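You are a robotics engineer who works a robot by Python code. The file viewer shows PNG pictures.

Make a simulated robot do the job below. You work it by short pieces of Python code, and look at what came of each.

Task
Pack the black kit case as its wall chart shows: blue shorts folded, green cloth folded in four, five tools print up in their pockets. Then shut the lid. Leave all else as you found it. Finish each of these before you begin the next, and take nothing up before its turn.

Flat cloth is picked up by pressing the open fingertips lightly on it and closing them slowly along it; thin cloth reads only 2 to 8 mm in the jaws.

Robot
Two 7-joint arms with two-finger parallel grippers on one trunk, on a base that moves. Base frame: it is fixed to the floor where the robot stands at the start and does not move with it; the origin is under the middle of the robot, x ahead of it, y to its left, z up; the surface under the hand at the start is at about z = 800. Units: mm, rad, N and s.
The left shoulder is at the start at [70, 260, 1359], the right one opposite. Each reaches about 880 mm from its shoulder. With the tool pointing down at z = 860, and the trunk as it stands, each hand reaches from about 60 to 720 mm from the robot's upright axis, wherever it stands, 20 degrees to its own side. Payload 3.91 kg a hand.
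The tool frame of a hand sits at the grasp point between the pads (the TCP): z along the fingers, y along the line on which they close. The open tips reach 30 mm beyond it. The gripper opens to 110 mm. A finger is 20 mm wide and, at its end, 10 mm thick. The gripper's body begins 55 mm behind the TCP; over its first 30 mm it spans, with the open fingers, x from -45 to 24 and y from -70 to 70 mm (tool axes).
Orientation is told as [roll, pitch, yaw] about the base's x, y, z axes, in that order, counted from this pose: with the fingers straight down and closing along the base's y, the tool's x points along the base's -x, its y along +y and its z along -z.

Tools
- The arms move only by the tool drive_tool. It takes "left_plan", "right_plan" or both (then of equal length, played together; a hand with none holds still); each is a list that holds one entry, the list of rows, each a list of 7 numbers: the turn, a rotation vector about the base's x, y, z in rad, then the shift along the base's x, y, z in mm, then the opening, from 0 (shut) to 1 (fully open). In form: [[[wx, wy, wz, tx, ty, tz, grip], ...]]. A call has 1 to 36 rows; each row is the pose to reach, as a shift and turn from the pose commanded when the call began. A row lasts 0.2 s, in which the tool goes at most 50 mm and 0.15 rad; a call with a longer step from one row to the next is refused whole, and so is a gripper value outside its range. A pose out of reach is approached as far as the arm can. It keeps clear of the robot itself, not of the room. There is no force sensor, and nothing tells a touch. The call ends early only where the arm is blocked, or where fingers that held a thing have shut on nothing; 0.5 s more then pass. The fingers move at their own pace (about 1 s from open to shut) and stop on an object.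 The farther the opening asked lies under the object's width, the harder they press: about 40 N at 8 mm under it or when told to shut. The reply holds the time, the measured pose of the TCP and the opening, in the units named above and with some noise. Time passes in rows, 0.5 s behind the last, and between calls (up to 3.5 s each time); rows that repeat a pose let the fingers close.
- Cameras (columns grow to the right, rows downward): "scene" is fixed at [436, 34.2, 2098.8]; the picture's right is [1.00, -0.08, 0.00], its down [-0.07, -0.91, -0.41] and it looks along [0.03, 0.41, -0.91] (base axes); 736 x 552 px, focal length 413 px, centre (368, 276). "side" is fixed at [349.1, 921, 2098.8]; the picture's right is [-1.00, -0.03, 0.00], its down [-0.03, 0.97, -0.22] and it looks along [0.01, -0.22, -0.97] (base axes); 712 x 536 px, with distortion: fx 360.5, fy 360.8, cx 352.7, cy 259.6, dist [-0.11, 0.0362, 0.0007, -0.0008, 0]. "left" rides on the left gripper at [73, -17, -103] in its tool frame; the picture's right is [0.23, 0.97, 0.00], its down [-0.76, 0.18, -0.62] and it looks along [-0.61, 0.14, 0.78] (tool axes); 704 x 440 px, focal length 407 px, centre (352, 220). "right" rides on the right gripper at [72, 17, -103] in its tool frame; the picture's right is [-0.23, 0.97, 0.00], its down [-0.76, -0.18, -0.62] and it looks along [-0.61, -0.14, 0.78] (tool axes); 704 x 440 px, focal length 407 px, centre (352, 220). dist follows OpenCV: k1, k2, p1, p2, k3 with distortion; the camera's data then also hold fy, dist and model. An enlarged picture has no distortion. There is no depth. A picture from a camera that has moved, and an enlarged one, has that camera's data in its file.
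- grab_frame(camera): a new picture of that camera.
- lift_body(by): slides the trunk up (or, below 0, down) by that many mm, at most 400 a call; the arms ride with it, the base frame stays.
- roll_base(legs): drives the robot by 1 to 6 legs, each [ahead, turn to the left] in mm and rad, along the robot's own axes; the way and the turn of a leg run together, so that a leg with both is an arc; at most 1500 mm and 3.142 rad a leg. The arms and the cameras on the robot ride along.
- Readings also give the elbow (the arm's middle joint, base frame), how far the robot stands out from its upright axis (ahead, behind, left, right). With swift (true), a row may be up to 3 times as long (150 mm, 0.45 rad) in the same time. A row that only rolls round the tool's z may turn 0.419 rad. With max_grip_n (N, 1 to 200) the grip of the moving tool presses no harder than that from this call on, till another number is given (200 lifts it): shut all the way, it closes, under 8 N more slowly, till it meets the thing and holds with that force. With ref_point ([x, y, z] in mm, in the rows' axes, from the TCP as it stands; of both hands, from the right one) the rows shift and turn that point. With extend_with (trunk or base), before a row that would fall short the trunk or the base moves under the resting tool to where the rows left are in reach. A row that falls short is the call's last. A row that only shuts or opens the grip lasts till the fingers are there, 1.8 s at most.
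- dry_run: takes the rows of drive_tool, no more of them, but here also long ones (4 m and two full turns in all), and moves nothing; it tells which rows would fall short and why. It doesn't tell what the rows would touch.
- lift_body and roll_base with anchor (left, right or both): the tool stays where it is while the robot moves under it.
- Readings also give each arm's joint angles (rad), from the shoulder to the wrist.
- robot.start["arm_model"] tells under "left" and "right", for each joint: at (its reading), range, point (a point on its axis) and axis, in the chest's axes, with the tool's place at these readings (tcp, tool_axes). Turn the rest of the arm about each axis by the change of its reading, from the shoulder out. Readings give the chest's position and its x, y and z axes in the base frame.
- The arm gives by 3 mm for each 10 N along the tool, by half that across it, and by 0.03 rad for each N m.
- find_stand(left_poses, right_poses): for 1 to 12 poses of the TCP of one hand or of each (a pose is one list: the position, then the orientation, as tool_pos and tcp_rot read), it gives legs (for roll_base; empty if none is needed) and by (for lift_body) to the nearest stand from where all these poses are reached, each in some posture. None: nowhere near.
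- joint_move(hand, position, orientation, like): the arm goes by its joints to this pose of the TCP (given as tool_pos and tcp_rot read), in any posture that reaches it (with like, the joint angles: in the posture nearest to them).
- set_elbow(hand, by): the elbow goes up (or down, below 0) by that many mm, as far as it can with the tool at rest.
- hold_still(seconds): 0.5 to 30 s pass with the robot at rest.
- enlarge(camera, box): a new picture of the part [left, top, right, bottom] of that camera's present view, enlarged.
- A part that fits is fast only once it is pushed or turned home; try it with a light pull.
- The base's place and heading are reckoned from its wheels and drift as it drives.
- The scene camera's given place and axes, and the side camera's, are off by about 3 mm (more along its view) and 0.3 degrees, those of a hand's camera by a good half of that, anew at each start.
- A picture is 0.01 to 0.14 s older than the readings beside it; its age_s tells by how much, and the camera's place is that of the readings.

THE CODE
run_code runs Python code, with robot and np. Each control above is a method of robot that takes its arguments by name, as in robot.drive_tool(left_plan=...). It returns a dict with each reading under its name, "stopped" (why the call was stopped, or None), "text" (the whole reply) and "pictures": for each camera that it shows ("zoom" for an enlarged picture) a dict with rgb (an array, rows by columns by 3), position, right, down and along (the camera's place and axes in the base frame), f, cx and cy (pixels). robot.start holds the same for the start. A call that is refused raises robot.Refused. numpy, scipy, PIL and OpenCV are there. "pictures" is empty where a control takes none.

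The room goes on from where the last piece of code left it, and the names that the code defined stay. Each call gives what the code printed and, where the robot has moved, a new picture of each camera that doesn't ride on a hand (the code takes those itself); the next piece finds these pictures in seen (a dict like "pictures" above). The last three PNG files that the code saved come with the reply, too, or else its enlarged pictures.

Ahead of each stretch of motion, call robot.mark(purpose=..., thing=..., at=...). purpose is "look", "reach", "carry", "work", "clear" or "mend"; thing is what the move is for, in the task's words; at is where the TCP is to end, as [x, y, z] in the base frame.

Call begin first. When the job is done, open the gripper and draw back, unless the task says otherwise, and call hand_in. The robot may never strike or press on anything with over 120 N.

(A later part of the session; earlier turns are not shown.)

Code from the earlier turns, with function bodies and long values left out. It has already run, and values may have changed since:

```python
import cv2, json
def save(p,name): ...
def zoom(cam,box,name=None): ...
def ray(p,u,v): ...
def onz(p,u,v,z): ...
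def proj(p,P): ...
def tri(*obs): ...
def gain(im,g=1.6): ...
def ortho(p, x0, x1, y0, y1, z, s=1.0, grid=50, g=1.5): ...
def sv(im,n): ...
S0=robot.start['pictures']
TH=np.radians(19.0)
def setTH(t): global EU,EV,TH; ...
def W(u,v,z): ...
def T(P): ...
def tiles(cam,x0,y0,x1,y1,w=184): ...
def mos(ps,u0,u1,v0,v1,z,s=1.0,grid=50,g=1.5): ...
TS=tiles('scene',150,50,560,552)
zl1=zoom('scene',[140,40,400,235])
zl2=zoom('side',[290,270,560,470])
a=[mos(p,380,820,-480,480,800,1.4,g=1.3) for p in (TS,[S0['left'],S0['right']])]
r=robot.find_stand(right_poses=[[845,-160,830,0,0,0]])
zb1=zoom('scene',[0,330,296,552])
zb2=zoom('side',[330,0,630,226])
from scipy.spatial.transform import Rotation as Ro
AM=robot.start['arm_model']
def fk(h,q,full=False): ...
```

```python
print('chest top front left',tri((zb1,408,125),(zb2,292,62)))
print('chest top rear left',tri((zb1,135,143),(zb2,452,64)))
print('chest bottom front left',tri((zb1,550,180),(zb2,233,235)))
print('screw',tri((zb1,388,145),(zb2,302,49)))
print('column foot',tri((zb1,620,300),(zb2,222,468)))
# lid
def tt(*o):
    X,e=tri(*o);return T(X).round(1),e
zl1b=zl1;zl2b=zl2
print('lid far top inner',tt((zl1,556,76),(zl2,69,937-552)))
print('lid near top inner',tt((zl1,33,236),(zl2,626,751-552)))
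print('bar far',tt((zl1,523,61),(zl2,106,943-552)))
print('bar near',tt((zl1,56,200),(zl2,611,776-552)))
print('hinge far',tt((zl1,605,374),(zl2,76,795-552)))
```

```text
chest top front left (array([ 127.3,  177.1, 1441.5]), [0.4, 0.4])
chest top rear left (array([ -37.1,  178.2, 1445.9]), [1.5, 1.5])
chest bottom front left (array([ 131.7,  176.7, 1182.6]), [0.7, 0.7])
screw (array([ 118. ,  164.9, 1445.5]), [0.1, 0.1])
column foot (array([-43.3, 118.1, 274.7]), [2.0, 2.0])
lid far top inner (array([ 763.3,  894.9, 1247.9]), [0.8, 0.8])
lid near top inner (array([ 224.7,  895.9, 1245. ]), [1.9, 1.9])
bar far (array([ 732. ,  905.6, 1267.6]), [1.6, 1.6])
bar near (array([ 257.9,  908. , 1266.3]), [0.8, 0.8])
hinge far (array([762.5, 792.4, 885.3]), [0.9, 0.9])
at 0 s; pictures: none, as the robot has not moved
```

```python
import time,os
print(os.cpu_count())
from scipy.optimize import least_squares
Z0={}
for h in ('left','right'):
    P,Rt,pts,axs=fk(h,np.zeros(7),True);Z0[h]=(pts,np.round(axs),P,np.round(Rt))
LIM=np.array(AM['left']['range'])
def rodB(a,q):
    K=np.array([[0,-a[2],a[1]],[a[2],0,-a[0]],[-a[1],a[0],0]])
    return np.eye(3)+np.sin(q)[...,None,None]*K+(1-np.cos(q))[...,None,None]*(K@K)
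def fkB(h,Q):
    pts,axs,P0,R0=Z0[h];sh=Q.shape[:-1]
    R=np.broadcast_to(np.eye(3),sh+(3,3));p=np.broadcast_to(pts[0],sh+(3,));out=[]
    for i in range(7):
        out.append(p);R=R@rodB(axs[i],Q[...,i])
        nx=pts[i+1] if i<6 else P0
        p=p+R@(nx-pts[i])
    return p,R@R0,np.stack(out,-2)
def spheres(h,Q):
    p,R,J=fkB(h,Q);S=[];r=[]
    for t in (.4,.6,.8,1.): S.append(J[...,1,:]*(1-t)+J[...,3,:]*t);r.append(52 if t<1 else 62)
    for t in (.33,.66,1.): S.append(J[...,3,:]*(1-t)+J[...,4,:]*t);r.append(48)
    S.append(J[...,5,:]);r.append(52)
    sg=-1 if h=='left' else 1
    for o,rr in (([0,0,-125],45),([-10,40,-75],36),([-10,-40,-75],36),([78,17*sg,-108],28),([0,0,-25],25),([0,0,15],15)):
        S.append(p+R@np.array(o,float));r.append(rr)
    return p,R,np.stack(S,-2),np.array(r,float)
def boxd(S,lo,hi):
    lo=np.array(lo,float);hi=np.array(hi,float);d=np.abs(S-(lo+hi)/2)-(hi-lo)/2
    return np.linalg.norm(np.maximum(d,0),axis=-1)+np.minimum(d.max(-1),0)
def Rz(a):
    a=np.asarray(a,float);return rodB(np.array([0,0,1.]),a)
# stand in table frame: u,v,heading(rel. table normal),shoulder z
def toT(st,X): # X[...,k,3] chest->table ; st[...,4]
    R=Rz(st[...,2]);t=np.stack([st[...,0],st[...,1],st[...,3]],-1)
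    return X@np.swapaxes(R,-1,-2)+t[...,None,:]
def lm(fun,x0,it=60,scale=None):
    x=x0.copy();n=len(x);lam=1e-2;sc=np.ones(n) if scale is None else scale
    r=fun(x[None])[0];c=r@r
    for k in range(it):
        E=np.diag(sc*1e-5);J=((fun(x[None]+E)-r)/1e-5).T
        A=J.T@J;g=J.T@r
        lams=lam*np.array([.1,1,10,100,1e3,1e4])
        D=np.array([-np.linalg.solve(A+l*np.eye(n)*100,g) for l in lams])*sc
        Rr=fun(x[None]+D);cs=(Rr**2).sum(1);i=cs.argmin()
        if cs[i]<c:
            dc=c-cs[i];x=x+D[i];r=Rr[i];c=cs[i];lam=max(lams[i],1e-5)
            if dc<1e-4*c+1e-6: break
        else:
            lam*=1e4
            if lam>1e9:break
    return x,c,r
R0T=np.diag([-1.,1,-1])
def lidd(S):
    # open lid slab in the table frame
    a=np.radians(16);d=S-np.array([0,795,885.])
    s=d[...,1]*np.sin(a)+d[...,2]*np.cos(a);n=d[...,1]*np.cos(a)-d[...,2]*np.sin(a)
    return boxd(np.stack([S[...,0],n,s],-1),[220,-5,-80],[768,35,405])
def clearance(st,QL,QR,m=25,lid=True):
    res=[];o={}
    for h,Q in (('left',QL),('right',QR)):
        p,R,S,r=spheres(h,Q)
        res.append(np.maximum(0,m-(boxd(S,[-40,-178,-177],[132,178,86])-r))[...,0:])
        res[-1][...,0]*=0.3
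        res.append(np.maximum(0,m-(boxd(S,[-200,-110,-1400],[-45,110,86])-r)))
        ST=toT(st,S);res.append(np.maximum(0,815-(ST[...,:-2,2]-r[:-2])))
        res.append(np.maximum(0,ST[...,0]+r-880))
        if lid: res.append(np.maximum(0,20-(lidd(ST)-r)))
        res.append(200*np.maximum(0,LIM[:,0]+.12-Q));res.append(200*np.maximum(0,Q-LIM[:,1]+.12));res.append(200*np.maximum(0,.45-Q[...,3:4]))
        o[h]=(toT(st,p[...,None,:])[...,0,:],Rz(st[...,2])@R,S,r)
    d=np.linalg.norm(o['left'][2][...,:,None,:]-o['right'][2][...,None,:,:],axis=-1)-o['left'][3][:,None]-o['right'][3][None,:]
    res.append(np.maximum(0,m-d.min(-1)))
    return np.concatenate(res,-1),o
def colpen(st):
    C=np.array([[-45,118,0],[-45,-118,0],[-200,118,0],[-200,-118,0.]])
    return np.maximum(0,toT(st,C)[...,0]-165)
def fold1_problem(near,moving=False,wt=1.0):
    ts=np.array([0,.25,.5,.75,1]);N=5
    far='left' if near=='right' else 'right'
    tg={near:np.stack([np.full(N,308),-246-300*np.cos(ts*np.pi),832+190*np.sin(ts*np.pi)],-1),
        far:np.stack([np.full(N,738),-246-185*np.cos(ts*np.pi),832+125*np.sin(ts*np.pi)],-1)}
    def unpack(X):
        B=len(X);st=np.repeat(X[:,None,:4],N,1).copy()
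        if moving:
            k=np.array([0,0,.5,1,1]);st[...,2]+=X[:,4:5]*k
        return st,X[:,5:5+7*N].reshape(B,N,7),X[:,5+7*N:].reshape(B,N,7)
    def fun(X):
        st,QL,QR=unpack(X);B=len(X);c,o=clearance(st,QL,QR);res=[c.reshape(B,-1),colpen(st).reshape(B,-1),np.maximum(0,X[:,3:4]-1425),np.maximum(0,1120-X[:,3:4]),3*X[:,4:5]]
        for h,Q in (('left',QL),('right',QR)):
            p,R=o[h][:2];res.append((p-tg[h]).reshape(B,-1))
            res.append(200*R[:,0,2,1:2]) # closing axis level
            res.append(wt*15*R[:,0,:2,2]) # tilt at grasp
            rel=R@np.swapaxes(R[:,:1],-1,-2)
            res.append(wt*12*(rel-rodB(np.array([1.,0,0]),-ts*0.6)).reshape(B,-1)*.5)
            res.append(3*np.diff(Q,axis=1).reshape(B,-1))
        return np.concatenate(res,1)
    return fun,unpack,tg
rng=np.random.default_rng(0)
def show1(x,unpack,tg):
    st,QL,QR=unpack(x[None]);c,o=clearance(st,QL,QR)
    print('stand',x[:2].round(),np.degrees(x[2]).round(),x[3].round(),'turn',np.degrees(x[4]).round(),'pen',c.max().round(1))
    for h,Q in (('left',QL),('right',QR)):
        p,R=o[h][:2];print(' ',h,'err',np.abs(p[0]-tg[h]).max().round(1),'z',R[0,0,:,2].round(2),R[0,-1,:,2].round(2),'y',R[0,0,:,1].round(2),R[0,-1,:,1].round(2),Q[0,0].round(2),Q[0,-1].round(2))
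t0=time.time();SOL={}
for near in ('right','left'):
  for mv in (False,True):
    fun,unp,tg=fold1_problem(near,mv);best=[]
    for k in range(5):
        sg=1 if near=='left' else -1
        q=lambda: np.tile(np.array([rng.uniform(.5,1.8),rng.uniform(0,.8),rng.uniform(-1.8,-.5),1.3,-.5,-.3,rng.uniform(-2,2)]),5)
        x0=np.concatenate([[100,-246-sg*150,sg*.45,1300,0],q(),q()])
        x,c,r=lm(fun,x0,80,np.r_[300,300,1,300,np.ones(71)]);best.append((c,x))
    best.sort(key=lambda a:a[0]);SOL[near,mv]=best
    print(near,mv,[round(b[0]) for b in best],round(time.time()-t0));show1(best[0][1],unp,tg)
```

```text
2
right False [174, 179, 180, 190, 204] 3
stand [92. 83.] -56.0 1194.0 turn 0.0 pen 1.0
  left err 0.3 z [ 0.13 -0.37 -0.92] [ 0.12 -0.79 -0.6 ] y [-0.95 -0.33 -0.  ] [-0.94 -0.29  0.19] [ 1.47  0.11 -2.34  0.45 -0.63  0.46 -1.06] [ 1.09  1.44 -1.87  1.91  0.1  -0.12 -1.61]
  right err 0.2 z [ 0.12  0.29 -0.95] [ 0.2   0.51 -0.83] y [-0.92  0.39 -0.  ] [-0.95  0.33 -0.03] [ 1.58  0.14 -2.29  0.82 -0.91  0.78  0.3 ] [ 1.18 -0.28 -1.83  2.02 -0.97 -0.43  1.44]
right True [86, 87, 162, 163, 172] 6
stand [ 77. -54.] -53.0 1233.0 turn 56.0 pen 0.2
  left err 0.1 z [ 0.1  -0.13 -0.99] [ 0.21 -0.63 -0.74] y [0.78 0.63 0.  ] [ 0.75  0.59 -0.29] [ 1.33  0.29 -1.53  0.54 -1.2  -0.14  1.82] [ 1.24  0.07 -1.64  0.85 -0.66  0.21  1.48]
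  right err 0.1 z [-0.04  0.15 -0.99] [-0.27  0.02 -0.96] y [-0.97 -0.26  0.  ] [-0.95 -0.15  0.26] [ 1.52  0.18 -2.03  1.35 -1.1   0.21  0.01] [ 1.24 -0.28 -1.8   1.76 -1.35 -0.11  1.94]
left False [186, 196, 199, 201, 212] 9
stand [ 108. -565.] 48.0 1210.0 turn 0.0 pen 1.6
  left err 0.4 z [ 0.07 -0.45 -0.89] [ 0.29 -0.69 -0.66] y [ 0.99  0.16 -0.  ] [0.94 0.35 0.04] [ 1.15 -0.28 -1.81  2.03 -1.14 -0.43  1.49] [ 1.45  0.43 -2.31  0.77 -0.6   1.28  0.29]
  right err 0.3 z [ 0.11  0.34 -0.93] [ 0.39  0.44 -0.81] y [-0.95  0.31 -0.  ] [-0.92  0.27 -0.29] [ 1.16  1.05 -1.45  1.82 -1.01 -0.34  1.76] [ 1.33 -0.02 -1.73  0.45 -0.73 -0.24  1.46]
left True [104, 124, 125, 138, 141] 12
stand [  43. -419.] -1.0 1241.0 turn 42.0 pen 0.4
  left err 0.2 z [-0.09 -0.15 -0.98] [ 0.01 -0.6  -0.8 ] y [ 0.86 -0.51 -0.  ] [ 0.89 -0.36  0.28] [ 1.22 -0.28 -1.78  1.74 -1.33 -0.34  1.48] [ 1.48  0.45 -2.15  1.3  -0.79  0.71 -0.22]
  right err 0.2 z [ 0.28  0.25 -0.93] [ 0.51  0.14 -0.85] y [ 0.68 -0.74  0.  ] [ 0.71 -0.63  0.32] [ 1.28 -0.14 -1.5   0.45 -0.97 -0.13 -1.85] [ 1.23  0.02 -1.38  0.45 -0.86 -0.66 -1.65]
at 0 s; pictures: none, as the robot has not moved
```

```python
def Rx(a): return rodB(np.array([1.,0,0]),np.asarray(a,float))
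def Ry(a): return rodB(np.array([0,1.,0]),np.asarray(a,float))
def ori(yaw,tv=0,tu=0):
    # table-frame tool axes: yaw (deg), then fingers leaning toward +v by tv, toward +u by tu
    return Rx(np.radians(tv))@Ry(-np.radians(tu))@Rz(np.radians(yaw))@R0T
def fold1b(yl,yr,wturn=3):
    ts=np.array([0,.25,.5,.5,.5,.75,1]);kk=np.array([0,0,0,.5,1,1,1]);N=7
    hh=np.array([0,.55,1,1,1,.55,0]);vv=np.array([-1,-.58,0,0,0,.58,1])
    tg={'right':np.stack([np.full(N,335),-246+300*vv,832+245*hh],-1),'left':np.stack([np.full(N,712),-246+182*vv,832+155*hh],-1)}
    des={'left':np.array([ori(yl,15-50*t) for t in ts]),'right':np.array([ori(yr,20-45*t) for t in ts])}
    def unpack(X):
        B=len(X);st=np.repeat(X[:,None,:4],N,1).copy();st[...,2]+=X[:,4:5]*kk
        return st,X[:,5:5+7*N].reshape(B,N,7),X[:,5+7*N:].reshape(B,N,7)
    def fun(X):
        st,QL,QR=unpack(X);B=len(X);c,o=clearance(st,QL,QR,m=35);res=[c.reshape(B,-1),colpen(st).reshape(B,-1),np.maximum(0,X[:,3:4]-1425),np.maximum(0,1120-X[:,3:4]),wturn*X[:,4:5]]
        for h,Q in (('left',QL),('right',QR)):
            p,R=o[h][:2];res.append(2*(p-tg[h]).reshape(B,-1))
            res.append(300*R[:,0,2,1:2])
            w=np.array([12,5,4,4,4,6,14])[:,None,None]
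            res.append((w*(R-des[h])).reshape(B,-1))
            res.append(3*np.diff(Q,axis=1).reshape(B,-1))
            res.append(40*np.maximum(0,.7-Q[...,3]))
            res.append((40*np.maximum(0,LIM[:,0]+.25-Q)).reshape(B,-1));res.append((40*np.maximum(0,Q-LIM[:,1]+.25)).reshape(B,-1))
        return np.concatenate(res,1)
    return fun,unpack,tg
SOL={}
for yl,yr in ((90,90),(90,-90),(-90,90),(-90,-90)):
    fun,unp,tg=fold1b(yl,yr);best=[]
    for k in range(4):
        q=lambda: np.tile(np.array([rng.uniform(1,1.6),rng.uniform(0,.5),rng.uniform(-2,-1.3),1.3,-.9,0,rng.uniform(-2,2)]),7)
        x0=np.concatenate([[90,-60,-.8,1250,.8],q(),q()])
        x,c,r=lm(fun,x0,80,np.r_[300,300,1,300,np.ones(99)]);best.append((c,x))
    best.sort(key=lambda a:a[0]);SOL[yl,yr]=best
    print(yl,yr,[round(b[0]) for b in best]);show1(best[0][1],unp,tg)
```

```text
90 90 [585, 631, 650, 683]
stand [ 51. -31.] -57.0 1277.0 turn 53.0 pen 0.0
  left err 0.2 z [ 0.   -0.07 -1.  ] [ 0.16 -0.56 -0.81] y [-1.   -0.03 -0.  ] [-0.99 -0.07 -0.15] [ 0.87  0.12  0.13  0.66 -0.25 -1.49  2.67] [ 0.81 -0.1  -0.1   0.67 -0.98 -0.91  2.76]
  right err 0.2 z [ 0.01  0.26 -0.97] [-0.13  0.12 -0.98] y [-1.    0.04 -0.  ] [-0.99  0.03  0.14] [ 1.41 -0.14 -2.3   0.7  -0.92  0.66  0.11] [ 1.21 -0.25 -1.88  1.66 -1.23 -0.27  1.85]
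90 -90 [273, 661, 895, 12329]
stand [  66. -118.] -46.0 1173.0 turn 57.0 pen 0.0
  left err 0.1 z [ 0.    0.08 -1.  ] [ 0.06 -0.58 -0.81] y [-1.  0. -0.] [-1.   -0.03 -0.05] [ 1.6   0.1  -2.32  0.7  -1.15  0.57 -1.65] [ 1.54 -0.08 -2.23  0.83 -0.37  0.68 -1.92]
  right err 0.3 z [ 0.01  0.31 -0.95] [-0.26  0.04 -0.97] y [ 1.   -0.03  0.  ] [ 0.96 -0.06 -0.26] [ 1.63  0.32 -2.    1.62 -0.99  0.31 -2.59] [ 1.48 -0.28 -1.78  1.7  -1.23  0.08 -0.91]
-90 90 [236, 238, 245, 334]
stand [ 50. -31.] -58.0 1120.0 turn 60.0 pen 0.0
  left err 0.1 z [ 0. -0. -1.] [ 0.01 -0.57 -0.82] y [1. 0. 0.] [1.   0.01 0.  ] [ 1.69  0.29 -2.32  0.69 -1.15  0.62  1.51] [ 1.55 -0.02 -1.88  0.8  -0.8   0.57  1.04]
  right err 0.1 z [ 0.01  0.31 -0.95] [-0.21 -0.04 -0.98] y [-1.    0.03 -0.  ] [-0.98  0.05  0.21] [ 1.76 -0.09 -2.28  1.01 -0.92  0.83  0.26] [ 1.68 -0.27 -1.77  1.88 -1.23  0.22  2.23]
-90 -90 [464, 479, 548, 700]
stand [ 66. -10.] -57.0 1120.0 turn 56.0 pen 0.0
  left err 0.1 z [ 0.   -0.05 -1.  ] [-0.   -0.57 -0.82] y [1.   0.01 0.  ] [ 1.  0. -0.] [ 1.69  0.23 -2.33  0.69 -1.08  0.62  1.59] [ 1.63  0.04 -2.08  1.04 -0.54  0.54  1.33]
  right err 0.1 z [-0.08  0.34 -0.94] [-0.22 -0.04 -0.97] y [0.97 0.23 0.  ] [ 0.97 -0.06 -0.22] [ 1.68 -0.16 -2.32  0.7  -1.25  0.98  2.78] [ 1.67 -0.28 -1.77  1.95 -1.23  0.22 -0.88]
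at 0 s; pictures: none, as the robot has not moved
```

```python
from scipy.spatial.transform import Slerp
from scipy.interpolate import PchipInterpolator
HS=('left','right')
OD=np.zeros(3) # told = Rz(OD[2])*true + OD[:2]  (base frame)
def t2b(p,R=None):
    M=Rz(OD[2])@Rz(TH);pb=M@np.asarray(p,float)+np.array([OD[0],OD[1],0])
    return pb if R is None else (pb,M@R)
def b2t(p,R=None):
    M=Rz(OD[2])@Rz(TH);pt=M.T@(np.asarray(p,float)-np.array([OD[0],OD[1],0]))
    return pt if R is None else (pt,M.T@R)
def rpy2R(e): return Ro.from_euler('xyz',e).as_matrix()@R0T
def R2rpy(R): return Ro.from_matrix(R@R0T.T).as_euler('xyz')
LAST=dict(robot.start);CMD={};GR={'left':1.0,'right':1.0}
def meas(h,r=None):
    r=r or LAST;return np.array(r[h+'_tool_pos'],float),rpy2R(r[h+'_tcp_rot'])
def sync(hs=HS):
    for h in hs: CMD[h]=meas(h)
sync()
def stand():
    x,y,a=LAST['robot x, y, heading'];p=b2t([x,y,0]);return np.array([p[0],p[1],a-TH-OD[2],LAST['chest position'][2]])
def upd(r,quiet=False):
    for k,v in r.items():
        if k not in('pictures',): LAST[k]=v
    if r.get('stopped'): print('STOPPED:',r['stopped'])
    if not quiet: rep()
    return r
def rep():
    for h in HS:
        p,R=b2t(*meas(h));pc,Rc=b2t(*CMD[h])
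        print(h,'at',p.round(1),'err',(p-pc).round(1),'rot err %.3f'%np.linalg.norm(Ro.from_matrix(R@Rc.T).as_rotvec()),'open',LAST[h+'_opening'],'q',np.round(LAST[h+'_joint angles'],2))
    s=stand();print('stand',s[:2].round(1),np.degrees(s[2]).round(1),s[3],'t',LAST['time_s'])
def cur(h): return b2t(*CMD[h])
def path(h,keys,start=None):
    """keys: list of (row index, pos, R, opening mm) in the table frame; None keeps the last."""
    p0,R0=start[:2] if start else cur(h);g0=start[2] if start else GR[h]*110
    K=[(0,np.array(p0,float),R0,g0)]
    for k in keys:
        k=list(k)+[None]*(4-len(k))
        K.append((k[0],K[-1][1] if k[1] is None else np.array(k[1],float),K[-1][2] if k[2] is None else k[2],K[-1][3] if k[3] is None else k[3]))
    t=np.array([k[0] for k in K],float);n=int(t[-1]);tt_=np.arange(1,n+1)
    P=PchipInterpolator(t,np.array([k[1] for k in K]))(tt_)
    Rs=Slerp(t,Ro.from_matrix(np.array([k[2] for k in K])))(tt_).as_matrix()
    G=np.interp(tt_,t,[k[3] for k in K])
    return [(P[i],Rs[i],G[i]) for i in range(n)]
def rows(h,poses,told=False):
    p0,R0=CMD[h];out=[]
    for p,R,g in poses:
        pb,Rb=(p,R) if told else t2b(p,R)
        out.append([*map(float,Ro.from_matrix(Rb@R0.T).as_rotvec()),*map(float,pb-p0),float(np.clip(g/110,0,1))])
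    return out
def steps(h,poses):
    p,R=cur(h);dp=[];dr=[]
    for q,S,g in poses:
        dp.append(np.linalg.norm(q-p));dr.append(np.linalg.norm(Ro.from_matrix(S@R.T).as_rotvec()));p,R=q,S
    return round(max(dp),1),round(max(dr),3)
def pad(d):
    n=max(len(v) for v in d.values())
    return {h:list(v)+[v[-1]]*(n-len(v)) for h,v in d.items()}
def dry(**d):
    d=pad(d);r=robot.dry_run(**{h+'_plan':[rows(h,v)] for h,v in d.items()});print('dry:',r['text']);return r
def go(opt={},quiet=False,**d):
    d=pad(d)
    r=robot.drive_tool(**{h+'_plan':[rows(h,v)] for h,v in d.items()},**opt)
    for h,v in d.items(): CMD[h]=t2b(*v[-1][:2]);GR[h]=float(np.clip(v[-1][2]/110,0,1))
    upd(r,quiet)
    if r.get('stopped'): print(r['text']);raise RuntimeError('stopped')
    return r
def virt(poses,st):
    """poses as seen from stand st, put in front of the robot as it stands now"""
    s=stand();out=[]
    for i,(p,R,g) in enumerate(poses):
        a=st[i] if np.ndim(st)==2 else st
        M=Rz(s[2]-a[2]);out.append((M@(p-np.array([a[0],a[1],a[3]]))+np.array([s[0],s[1],s[3]]),M@R,g))
    return out
def mark(purpose,thing,at): robot.mark(purpose=purpose,thing=thing,at=[float(round(x,1)) for x in t2b(at)])
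rep()
for zs in (1130,1190):
    A=np.array([53,-40,np.radians(-57),zs]);A2=A+[0,0,np.radians(59),0]
    ps=[((335,-546,930),ori(90,18)),((335,-546,832),ori(90,18)),((335,-420,967),ori(90,12)),((335,-246,1077),ori(90,5))]+[((335,-246,1077),ori(90,5))]*4+[((335,-72,967),ori(90,0)),((335,54,840),ori(90,-3,-10)),((335,54,900),ori(90,-3,-10))]
    sts=[A]*4+[A+(A2-A)*k for k in (.25,.5,.75,1)]+[A2]*3
    dry(right=virt([(np.array(p,float),R,60) for p,R in ps],np.array(sts)))
```

```text
left at [470.3 307.  989.7] err [0. 0. 0.] rot err 0.000 open 110.0 q [-1.06  2.12  0.29  2.18 -0.72 -0.21  2.47]
right at [ 433.3 -142.9 1056. ] err [0. 0. 0.] rot err 0.000 open 110.0 q [ 1.99 -0.21 -2.34  1.75 -0.67  0.27 -2.79]
stand [ 2.9 -1.9] -19.1 1359.2 t 0.0
dry: right hand would fall short: row 1, 2, 3, 4, 5, 6, 7, 8, 9, 10, 11 (row 1: joint 3, 7 at its end (1 is at the shoulder); short by 149.0 mm and 2.269 rad; another posture of the arm reaches the last pose; with extend_with the robot looks for a place from which the rows are in reach)
dry: right hand would fall short: row 1, 2, 3, 4, 5, 6, 7, 8, 9, 10, 11 (row 1: joint 3, 7 at its end (1 is at the shoulder); short by 125.0 mm and 2.286 rad; another posture of the arm reaches the last pose; with extend_with the robot looks for a place from which the rows are in reach)
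at 0 s; pictures: scene, side
```

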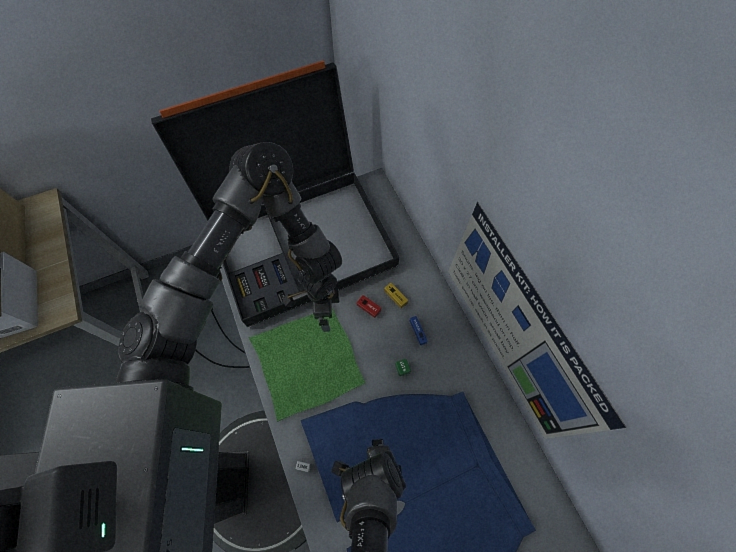

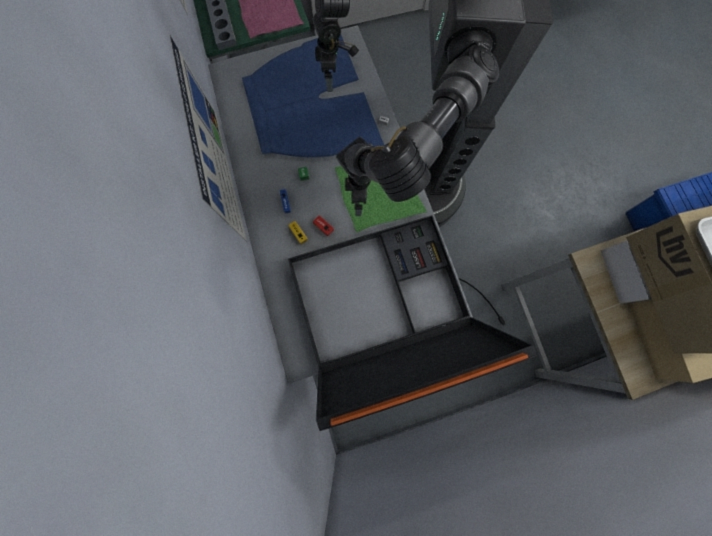

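```python
for yl in (-90,90):
    fun,unp,tg=fold1b(yl,-90);best=[]
    for k in range(3):
        ql=np.tile([1.6,.2,-2.2,.8,-1,.6,1.4 if yl<0 else -1.7],7)+rng.normal(0,.1,49);qr=np.tile([1.6,0,-2,1.6,-1,.3,-1.8],7)+rng.normal(0,.1,49)
        x,c,r=lm(fun,np.concatenate([[60,-100,-.8,1180,.9],ql,qr]),100,np.r_[300,300,1,300,np.ones(99)]);best.append((c,x))
    best.sort(key=lambda a:a[0]);SOL[yl,-90]=best
    print(yl,[round(b[0]) for b in best]);show1(best[0][1],unp,tg)
    st,QL,QR=unp(best[0][1][None]);print(np.hstack([QL[0],QR[0]]).round(2))
for zs in (1130,1190):
    A=np.array([66,-110,np.radians(-47),zs]);A2=A+[0,0,np.radians(57),0]
    ps=[((335,-546,930),ori(-90,18)),((335,-546,832),ori(-90,18)),((335,-420,967),ori(-90,12)),((335,-246,1077),ori(-90,5))]+[((335,-246,1077),ori(-90,5))]*4+[((335,-72,967),ori(-90,0)),((335,54,840),ori(-90,0,-12)),((335,54,900),ori(-90,0,-12))]
    sts=[A]*4+[A+(A2-A)*k for k in (.25,.5,.75,1)]+[A2]*3
    dry(right=virt([(np.array(p,float),R,60) for p,R in ps],np.array(sts)))
```

```text
-90 [237, 237, 237]
stand [ 48. -40.] -57.0 1120.0 turn 60.0 pen 0.0
  left err 0.1 z [ 0.  0. -1.] [ 0.01 -0.57 -0.82] y [1. 0. 0.] [1.   0.01 0.  ] [ 1.69  0.28 -2.32  0.69 -1.16  0.62  1.5 ] [ 1.59 -0.03 -2.05  0.84 -0.62  0.64  1.18]
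  right err 0.1 z [ 0.01  0.31 -0.95] [-0.21 -0.03 -0.98] y [ 1.   -0.05  0.  ] [ 0.98 -0.05 -0.21] [ 1.79 -0.06 -2.32  1.11 -0.81  0.82 -2.76] [ 1.68 -0.28 -1.77  1.86 -1.23  0.23 -0.91]
[[ 1.69  0.28 -2.32  0.69 -1.16  0.62  1.5   1.79 -0.06 -2.32  1.11 -0.81
   0.82 -2.76]
 [ 1.97  0.53 -2.32  1.17 -1.22  0.55  1.59  2.09 -0.06 -2.    1.56 -0.97
   0.67 -2.41]
 [ 2.27  0.92 -2.32  1.55 -1.22  0.57  1.58  2.17 -0.07 -1.54  1.81 -0.96
   0.59 -1.98]
 [ 1.99  0.24 -2.08  1.21 -0.96  0.46  1.56  2.38  0.15 -1.72  2.09 -1.12
   0.76 -1.61]
 [ 1.7  -0.19 -1.79  0.94 -0.47  0.21  1.39  2.4   0.43 -1.94  2.3  -1.22
   1.19 -1.3 ]
 [ 1.74 -0.16 -1.98  0.87 -0.7   0.5   1.32  2.12 -0.09 -1.68  2.24 -1.21
   0.6  -0.83]
 [ 1.59 -0.03 -2.05  0.84 -0.62  0.64  1.18  1.68 -0.28 -1.77  1.86 -1.23
   0.23 -0.91]]
90 [237, 237, 238]
stand [ 48. -40.] -57.0 1120.0 turn 60.0 pen 0.0
  left err 0.1 z [ 0.  0. -1.] [ 0.01 -0.57 -0.82] y [-1. -0. -0.] [-1.   -0.01 -0.  ] [ 1.69  0.28 -2.32  0.69 -1.16  0.62 -1.64] [ 1.59 -0.03 -2.04  0.84 -0.64  0.64 -1.97]
  right err 0.1 z [ 0.01  0.31 -0.95] [-0.21 -0.03 -0.98] y [ 1.   -0.05  0.  ] [ 0.98 -0.05 -0.21] [ 1.79 -0.06 -2.32  1.11 -0.81  0.82 -2.76] [ 1.68 -0.28 -1.77  1.86 -1.23  0.23 -0.91]
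[[ 1.69  0.28 -2.32  0.69 -1.16  0.62 -1.64  1.79 -0.06 -2.32  1.11 -0.81
   0.82 -2.76]
 [ 1.97  0.53 -2.32  1.17 -1.22  0.56 -1.55  2.09 -0.06 -2.    1.56 -0.97
   0.67 -2.41]
 [ 2.27  0.92 -2.32  1.55 -1.22  0.57 -1.56  2.17 -0.07 -1.54  1.82 -0.96
   0.59 -1.98]
 [ 1.99  0.24 -2.08  1.21 -0.96  0.46 -1.59  2.38  0.15 -1.72  2.09 -1.12
   0.76 -1.61]
 [ 1.7  -0.19 -1.79  0.94 -0.47  0.21 -1.75  2.4   0.43 -1.94  2.3  -1.22
   1.19 -1.3 ]
 [ 1.74 -0.16 -1.98  0.87 -0.71  0.5  -1.83  2.12 -0.09 -1.68  2.24 -1.21
   0.6  -0.83]
 [ 1.59 -0.03 -2.04  0.84 -0.64  0.64 -1.97  1.68 -0.28 -1.77  1.86 -1.23
   0.23 -0.91]]
dry: right hand would fall short: row 8, 9 (row 8: joint 4 at its end (1 is at the shoulder); short by 73.0 mm and 0.244 rad; another posture of the arm reaches the last pose; with extend_with the robot looks for a place from which the rows are in reach)
dry: right hand would fall short: row 7, 8, 9 (row 7: joint 4 at its end (1 is at the shoulder); short by 31.0 mm and 0.105 rad; another posture of the arm reaches the last pose; with extend_with the robot looks for a place from which the rows are in reach)
at 0 s; pictures: scene, side
```

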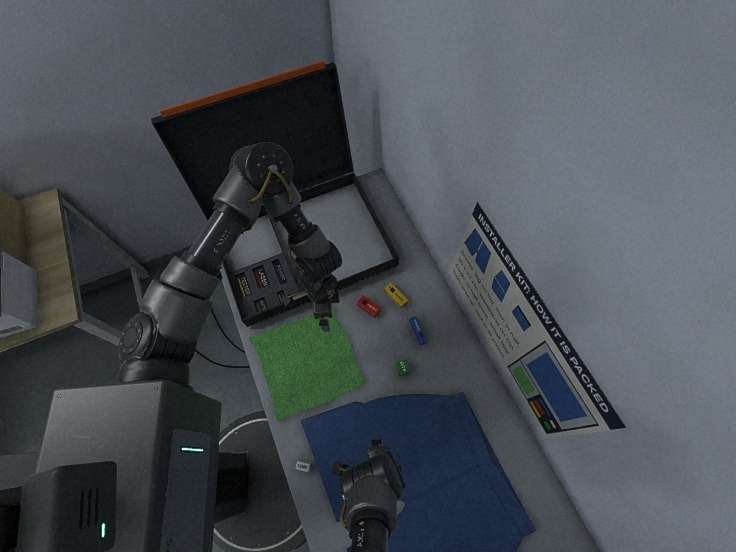

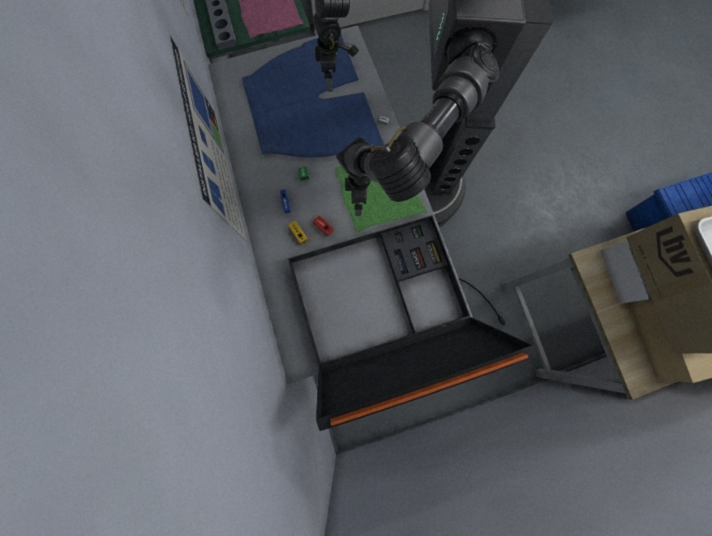

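```python
for zs,va in ((1130,-246),(1160,-246),(1160,-200)):
    A=np.array([52,-40,np.radians(-55),zs]);A2=A+[0,0,np.radians(57),0]
    ps=[((335,-546,930),ori(-90,18)),((335,-546,832),ori(-90,18)),((335,-420,967),ori(-90,12)),((335,va,1070),ori(-90,5))]+[((335,va,1070),ori(-90,5))]*4+[((335,-72,967),ori(-90,0)),((335,54,840),ori(-90,-3,-12)),((335,54,900),ori(-90,0,-12))]
    sts=[A]*4+[A+(A2-A)*k for k in (.25,.5,.75,1)]+[A2]*3
    dry(right=virt([(np.array(p,float),R,60) for p,R in ps],np.array(sts)))
# left arm: joint path from its present posture to the pre-grasp posture
q0=np.array(LAST['left_joint angles'])
for q1 in ([1.69,.4,-2.3,1.1,-1.1,.5,1.5],):
    Q=q0+np.linspace(0,1,9)[:,None]*(np.array(q1)-q0);p,R,J=fkB('left',Q);print(np.hstack([p,J[:,3]]).round())
```

```text
dry: right hand would fall short: row 8, 9 (row 8: joint 4 at its end (1 is at the shoulder); short by 58.0 mm and 0.157 rad; another posture of the arm reaches the last pose; with extend_with the robot looks for a place from which the rows are in reach)
dry: right hand would fall short: row 8, 9 (row 8: joint 4 at its end (1 is at the shoulder); short by 73.0 mm and 0.209 rad; another posture of the arm reaches the last pose; with extend_with the robot looks for a place from which the rows are in reach)
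dry: right hand would fall short: row 8, 9 (row 8: joint 4 at its end (1 is at the shoulder); short by 55.0 mm and 0.175 rad; another posture of the arm reaches the last pose; with extend_with the robot looks for a place from which the rows are in reach)
[[ 343.  445. -369.  264.  578.   74.]
 [ 316.  545. -365.  175.  618.   73.]
 [ 275.  572. -403.  110.  637.   22.]
 [ 263.  533. -464.   92.  635.  -56.]
 [ 290.  453. -514.  129.  613. -128.]
 [ 342.  370. -532.  208.  572. -166.]
 [ 412.  316. -515.  303.  519. -152.]
 [ 501.  305. -460.  384.  455.  -84.]
 [ 606.  331. -343.  427.  386.   22.]]
at 0 s; pictures: scene, side
```

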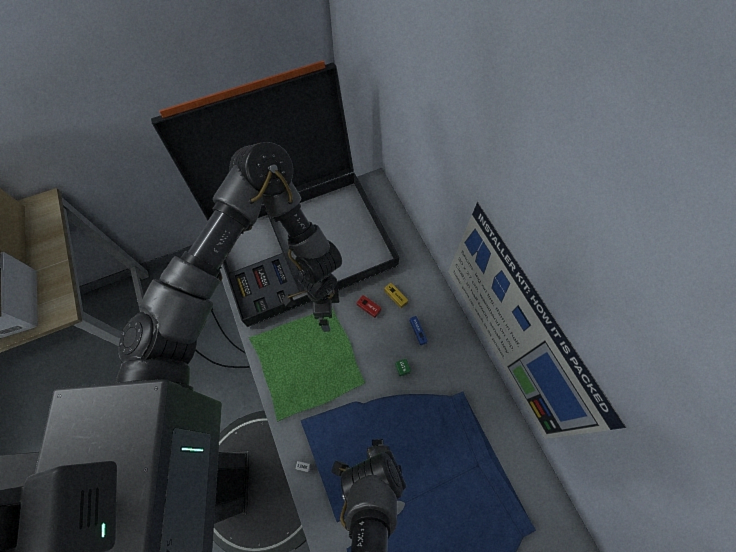

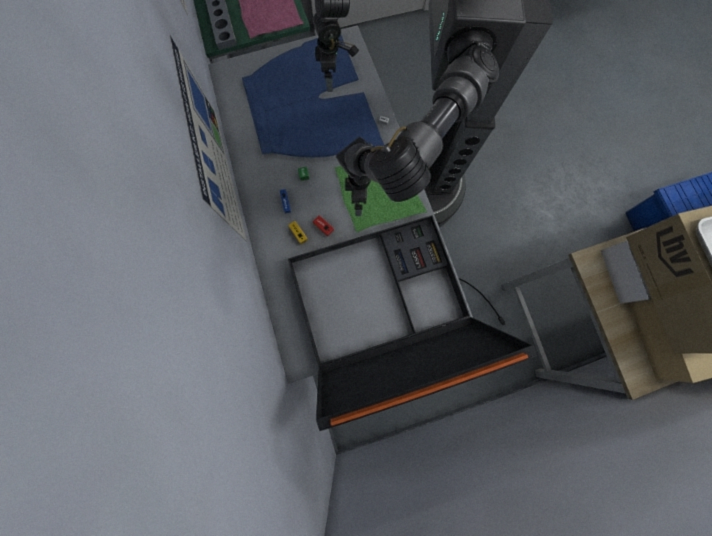

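```python
import itertools
for zs,va,h2,tu in itertools.product((1150,1220),(-240,-190),(-15,-5),(-20,)):
    A=np.array([52,-40,np.radians(-55),zs]);A2=A.copy();A2[2]=np.radians(h2)
    ps=[((335,-546,930),ori(-90,18)),((335,-546,832),ori(-90,18)),((335,-420,967),ori(-90,12,-8)),((335,va,1060),ori(-90,0,tu))]+[((335,va,1060),ori(-90,0,tu))]*4+[((335,-72,967),ori(-90,0,tu)),((335,54,840),ori(-90,-3,-12)),((335,54,900),ori(-90,0,-12))]
    sts=[A]*4+[A+(A2-A)*k for k in (.25,.5,.75,1)]+[A2]*3
    print(zs,va,h2,end=' ');dry(right=virt([(np.array(p,float),R,60) for p,R in ps],np.array(sts)))
```

```text
1150 -240 -15 dry: right hand would fall short: row 4, 5, 10, 11 (row 4: the arm would meet the robot's body; short by 61.0 mm and 0.087 rad; no clear posture reaches the last pose from here; it does with the tool turned by [0.122, 0.227, -0.035] rad about the base axes; with extend_with the robot looks for a place from which the rows are in reach)
1150 -240 -5 dry: right hand would fall short: row 4, 5 (row 4: the arm would meet the robot's body; short by 61.0 mm and 0.087 rad; another posture of the arm reaches the last pose; with extend_with the robot looks for a place from which the rows are in reach)
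1150 -190 -15 dry: right hand would fall short: row 4, 5, 10, 11 (row 4: the arm would meet the robot's body; short by 87.0 mm and 0.105 rad; no clear posture reaches the last pose from here; it does with the tool turned by [0.122, 0.227, -0.035] rad about the base axes; with extend_with the robot looks for a place from which the rows are in reach)
1150 -190 -5 dry: right hand would fall short: row 4, 5 (row 4: the arm would meet the robot's body; short by 87.0 mm and 0.105 rad; another posture of the arm reaches the last pose; with extend_with the robot looks for a place from which the rows are in reach)
1220 -240 -15 dry: right hand would fall short: row 4, 5, 10, 11 (row 4: joint 2, 5 at its end (1 is at the shoulder); short by 41.0 mm and 0.052 rad; no clear posture reaches the last pose from here; it does with the tool turned by [0.122, 0.227, -0.035] rad about the base axes; with extend_with the robot looks for a place from which the rows are in reach)
1220 -240 -5 dry: right hand would fall short: row 4 (row 4: joint 2, 5 at its end (1 is at the shoulder); short by 41.0 mm and 0.052 rad; another posture of the arm reaches the last pose; with extend_with the robot looks for a place from which the rows are in reach)
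1220 -190 -15 dry: right hand would fall short: row 4, 5, 10, 11 (row 4: joint 2, 5 at its end (1 is at the shoulder); short by 70.0 mm and 0.087 rad; no clear posture reaches the last pose from here; it does with the tool turned by [0.122, 0.227, -0.035] rad about the base axes; with extend_with the robot looks for a place from which the rows are in reach)
1220 -190 -5 dry: right hand would fall short: row 4, 5 (row 4: joint 2, 5 at its end (1 is at the shoulder); short by 70.0 mm and 0.087 rad; another posture of the arm reaches the last pose; with extend_with the robot looks for a place from which the rows are in reach)
at 0 s; pictures: scene, side
```

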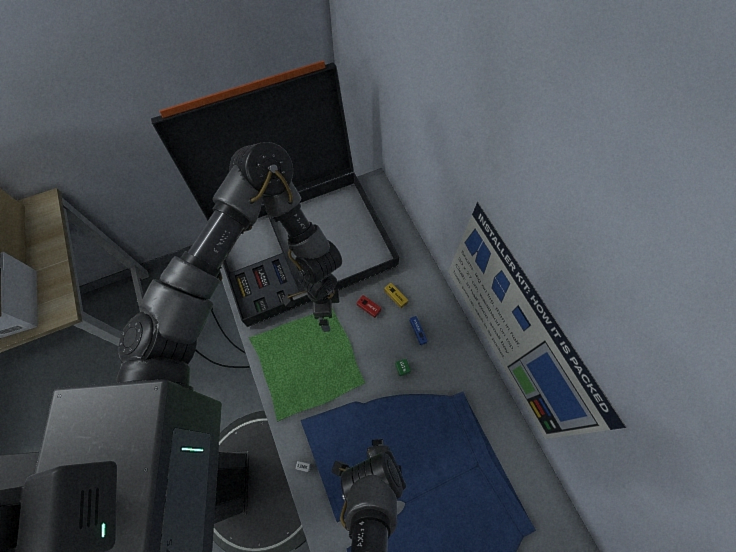

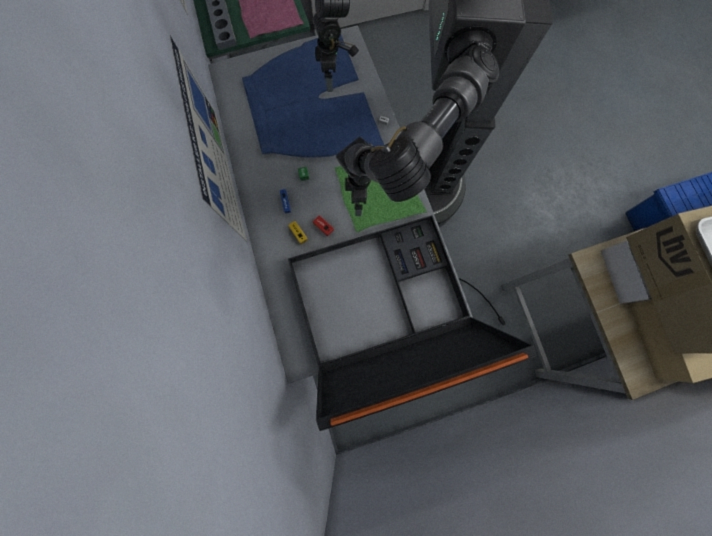

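```python
pL=np.array([620,340,1060.]);RL=Rz(np.radians(-35))@R0T
mark('reach','blue shorts',b2t(pL))
try:
    r=robot.joint_move(hand='left',position=pL.tolist(),orientation=R2rpy(RL).tolist(),like=[1.75,.42,-2.2,1.1,-1.05,.5,1.5])
    upd(r,True);CMD['left']=(pL,RL);rep()
except robot.Refused as e: print('refused',e)
```

```text
left at [ 697.3  116.2 1059.9] err [-0.1 -0.4 -0.1] rot err 0.003 open 110.0 q [ 1.74  0.52 -2.12  1.24 -1.18  0.28  1.69]
right at [ 433.4 -142.8 1055.9] err [ 0.   0.1 -0.1] rot err 0.000 open 110.0 q [ 1.99 -0.21 -2.34  1.75 -0.67  0.27 -2.79]
stand [ 2.8 -2. ] -19.1 1359.3 t 5.9
at 6 s; pictures: scene, side
```

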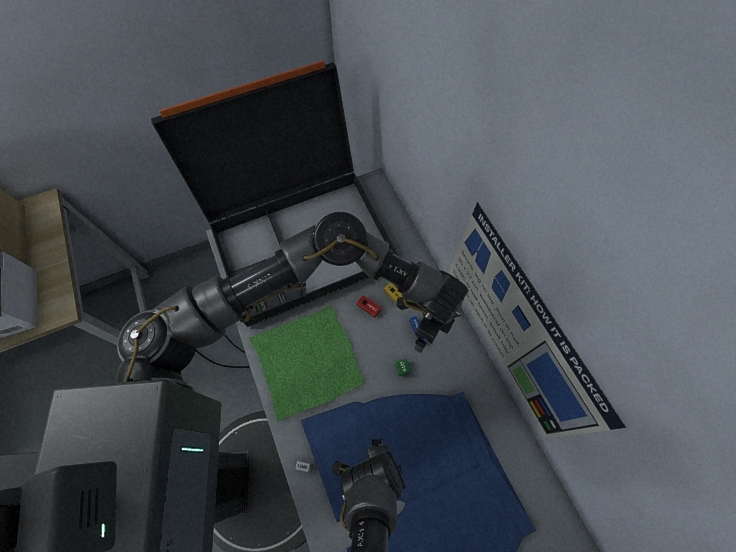

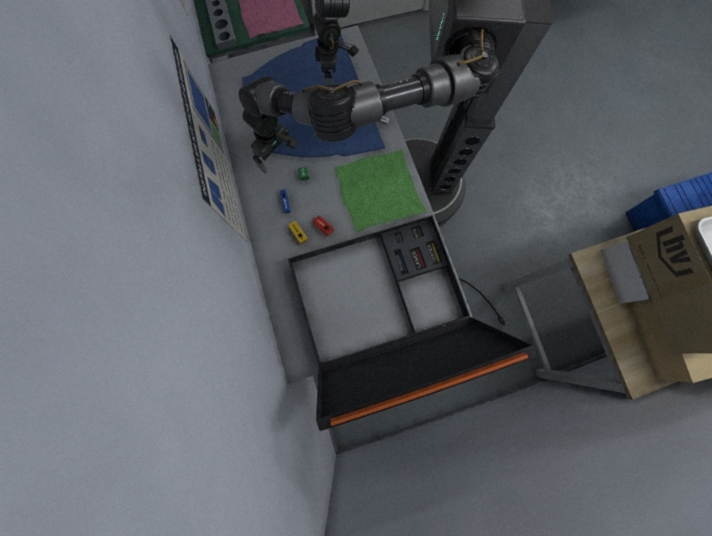

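```python
import re
def dryq(**d):
    d=pad(d);return robot.dry_run(**{h+'_plan':[rows(h,v)] for h,v in d.items()})['text']
def fold_poses(sa,ha,tvR,tuR,tuL=0,tvLe=-25):
    # sa: -1..1 place of the turn along the fold
    def hgt(s): return 1-abs(s)**1.5
    ss=[-1,-1,-.6,sa]+[sa]*4+[.55,1,1]
    L=[];R=[]
    for i,s in enumerate(ss):
        up=80 if i in(0,10) else 0
        R.append((np.array([348,-246+298*s,832+ha*hgt(s)+up]),ori(-90,[18,18,15][i] if i<3 else tvR if i<8 else [tvR/2,0,0][i-8],0 if i<2 else tuR/2 if i==2 else tuR),60))
        L.append((np.array([700,-246+184*s,832+ha*.62*hgt(s)+up]),ori(-90,0 if i<3 else tvLe*.6 if i<8 else tvLe,0 if i<2 else tuL),60))
    return L,R
def test1(u,v,h1,h2,zs,*a,**k):
    A=np.array([u,v,np.radians(h1),zs]);A2=A.copy();A2[2]=np.radians(h2)
    sts=np.array([A]*4+[A+(A2-A)*k_ for k_ in (.25,.5,.75,1)]+[A2]*3);L,R=fold_poses(*a,**k)
    return dryq(left=virt(L,sts),right=virt(R,sts))
t0=time.time()
for args in [(52,-40,-52,-5,1180,0,225,5,0),(52,-40,-52,-5,1250,0,225,5,0),(60,-10,-55,-15,1200,0,225,5,0),(60,20,-55,-20,1200,0,225,5,0),(60,-40,-48,-8,1200,-.1,225,0,-8),(70,40,-58,-25,1220,0,225,5,0)]:
    print(args,re.sub(r'; with extend_with[^)]*','',test1(*args)),round(time.time()-t0,1))
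```

```text
(52, -40, -52, -5, 1180, 0, 225, 5, 0) left hand would fall short: row 8, 9 (row 8: joint 2, 3 at its end (1 is at the shoulder); short by 48.0 mm and 0.07 rad; another posture of the arm reaches the last pose)
right hand would fall short: row 8, 9 (row 8: joint 4 at its end (1 is at the shoulder); short by 29.0 mm and 0.087 rad; another posture of the arm reaches the last pose) 0.6
(52, -40, -52, -5, 1250, 0, 225, 5, 0) left hand would fall short: row 2, 8, 9 (row 2: joint 3 at its end (1 is at the shoulder); short by 70.0 mm and 0.0 rad; another posture of the arm reaches the last pose)
right hand would fall short: row 8, 9 (row 8: joint 3, 4 at its end (1 is at the shoulder); short by 34.0 mm and 0.105 rad; another posture of the arm reaches the last pose) 1.0
(60, -10, -55, -15, 1200, 0, 225, 5, 0) left hand would fall short: row 2 (row 2: joint 3 at its end (1 is at the shoulder); short by 80.0 mm and 0.0 rad; another posture of the arm reaches the last pose)
right hand would fall short: row 10, 11 (row 10: joint 2, 5 at its end (1 is at the shoulder); short by 29.0 mm and 0.017 rad; the last pose is in reach with the trunk moved by -300.0 mm) 1.4
(60, 20, -55, -20, 1200, 0, 225, 5, 0) left hand would fall short: row 1, 2, 3 (row 1: joint 3 at its end (1 is at the shoulder); short by 29.0 mm and 0.0 rad; another posture of the arm reaches the last pose)
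right hand would fall short: row 10, 11 (row 10: joint 2, 5 at its end (1 is at the shoulder); short by 23.0 mm and 0.017 rad; the last pose is in reach with the trunk moved by -300.0 mm) 1.8
(60, -40, -48, -8, 1200, -0.1, 225, 0, -8) left hand would fall short: row 1, 2, 8 (row 1: joint 3 at its end (1 is at the shoulder); short by 14.0 mm and 0.017 rad; another posture of the arm reaches the last pose) 2.0
(70, 40, -58, -25, 1220, 0, 225, 5, 0) left hand would fall short: row 1, 2, 3 (row 1: joint 3 at its end (1 is at the shoulder); short by 26.0 mm and 0.017 rad; another posture of the arm reaches the last pose)
right hand would fall short: row 1, 2, 10, 11 (row 1: joint 3, 7 at its end (1 is at the shoulder); short by 8.0 mm and 0.017 rad; the last pose is in reach with the trunk moved by -300.0 mm) 2.3
at 6 s; pictures: scene, side
```

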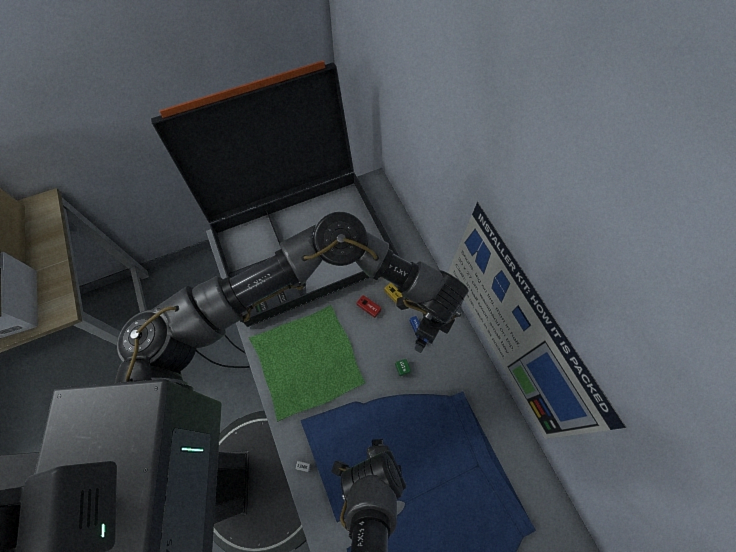

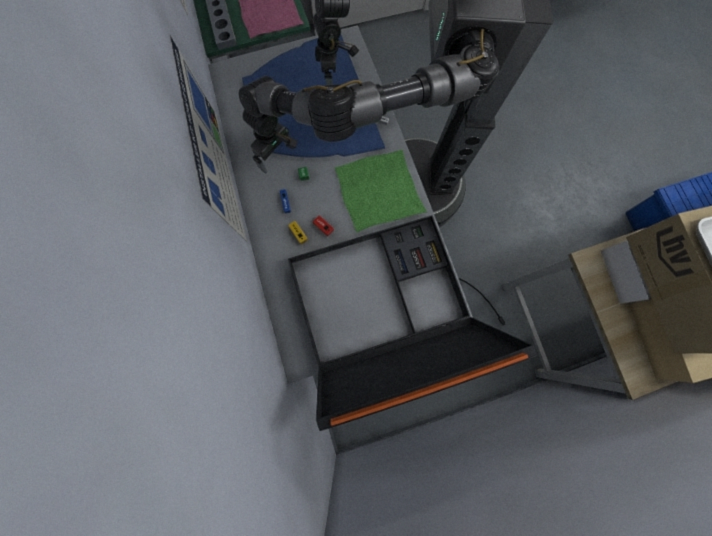

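```python
def score(t):
    s=0
    for m in re.finditer(r'would fall short: row ([\d, ]+) \(.*?short by ([\d.]+) mm and ([\d.]+) rad',t):
        s+=float(m.group(2))+100*float(m.group(3))+8*len(m.group(1).split(','))
    return s
lo=np.array([50,-110,-60,-25,1100,-.3,190,-10,-20,0]);hi=np.array([100,10,-40,5,1220,.3,235,15,5,20])
res=[];t0=time.time()
while time.time()-t0<75:
    if len(res)<30: x=rng.uniform(lo,hi)
    else:
        res.sort(key=lambda a:a[0]);n0=max(6,sum(a[0]==0 for a in res));x=np.clip(res[rng.integers(n0)][1]+rng.normal(0,.15,10)*(hi-lo),lo,hi)
    t=test1(*x);res.append((score(t),x,t))
res.sort(key=lambda a:a[0]);np.set_printoptions(suppress=True,linewidth=200)
print(len(res),sum(a[0]==0 for a in res))
for s,x,t in res[:25]: print(round(s),x.round(1))
print(res[0][2])
```

```text
204 9
0 [  78.4  -68.5  -47.1   -3.5 1147.3    0.1  190.    13.3  -20.    20. ]
0 [  81.8  -41.1  -46.9   -8.  1142.3    0.3  195.     8.3  -20.    20. ]
0 [  80.9  -39.5  -48.2   -2.7 1149.8    0.1  192.6   13.   -17.7   16.5]
0 [  83.2  -72.1  -43.9   -1.9 1149.4    0.   194.2   15.   -20.    16.9]
0 [  82.7  -70.5  -45.6   -5.  1184.9   -0.1  193.1   13.3  -20.    20. ]
0 [  87.3  -59.2  -44.7    0.5 1141.5    0.2  190.    13.7  -20.    14.1]
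0 [  84.7  -59.8  -48.    -5.8 1146.4    0.1  190.    12.8  -20.    20. ]
0 [  83.4  -90.4  -46.6    2.5 1117.7    0.2  190.    12.4  -19.3   20. ]
0 [  80.7  -67.4  -45.6   -4.4 1157.2    0.1  190.     8.8  -20.    16. ]
12 [  77.3  -82.4  -49.     0.3 1113.7   -0.   190.     8.2  -20.    16. ]
20 [  78.3  -58.1  -43.9   -0.7 1151.6    0.3  196.8   13.9  -19.4   17.5]
22 [  68.4  -48.5  -47.8   -5.8 1160.2    0.1  196.1    1.2  -20.    18.1]
22 [  74.3  -33.1  -48.4   -3.5 1153.9    0.1  190.    15.   -18.8   18.1]
23 [  83.4  -70.4  -49.5   -5.7 1180.5   -0.2  190.     9.6  -20.    20. ]
24 [  62.5  -54.6  -46.7   -0.9 1121.4    0.2  198.2   11.   -18.1   16.7]
24 [  69.7  -51.   -46.2   -6.9 1125.2    0.2  191.1    8.5  -17.4   19.2]
24 [  73.9  -78.3  -45.3   -4.3 1166.5   -0.1  195.5   15.   -17.    20. ]
25 [  78.6  -44.6  -46.7   -4.  1135.3   -0.1  198.4   11.1  -20.    19.8]
25 [  85.7  -46.4  -44.6   -6.5 1130.6    0.2  200.8    9.6  -16.    20. ]
26 [  64.   -32.2  -50.    -4.1 1120.1    0.1  190.     5.8  -18.7   17.7]
28 [  63.   -32.9  -49.6   -6.6 1123.4    0.1  195.4    6.3  -17.5   20. ]
29 [  72.4  -47.   -48.6   -3.1 1166.7    0.   190.     3.1  -13.    15.6]
30 [  85.5  -60.1  -49.6   -8.  1194.2    0.   190.    15.   -20.    20. ]
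30 [  78.8  -22.9  -49.1   -9.6 1129.7    0.2  193.2    9.1  -17.9   20. ]
31 [  61.9  -18.4  -51.7   -9.7 1137.1    0.1  191.8    3.3  -16.8   16.5]
every row is in reach
at 6 s; pictures: scene, side
```

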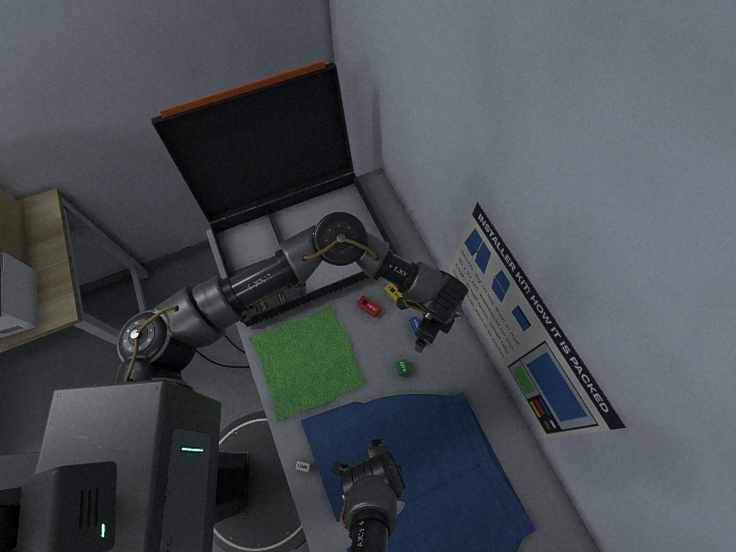

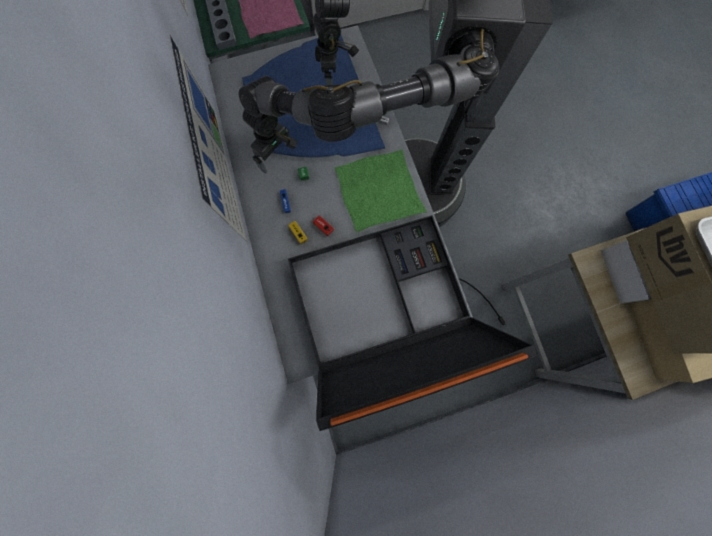

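```python
H0=[S0['left'],S0['right'],robot.grab_frame(camera='left')['pictures']['left']]
TS1=tiles('scene',210,230,450,440);TD1=tiles('side',230,100,470,340)
mark('reach','blue shorts',(757,-269,1060))
r=robot.roll_base(legs=[[99,-0.47]]);upd(r,True);sync();rep()
def grab(c): return robot.grab_frame(camera=c)['pictures'][c]
hl,hr=grab('left'),grab('right')
sv(np.vstack([gain(hl['rgb'],1.2),gain(hr['rgb'],1.2)]),'a.png')
sv(np.vstack([mos(p,180,820,-620,130,803,1.2,g=1.2) for p in (hl,hr)]),'b.png')
```

```text
left at [ 756.5 -256.8 1060.3] err [0. 0. 0.] rot err 0.000 open 110.0 q [ 1.74  0.52 -2.11  1.23 -1.18  0.28  1.69]
right at [ 404.3 -371.3 1056.7] err [0. 0. 0.] rot err 0.000 open 110.0 q [ 1.99 -0.21 -2.34  1.75 -0.67  0.27 -2.79]
stand [ 80.4 -51.7] -45.5 1359.3 t 8.3
at 8 s; pictures: scene, side, a.png, b.png
```

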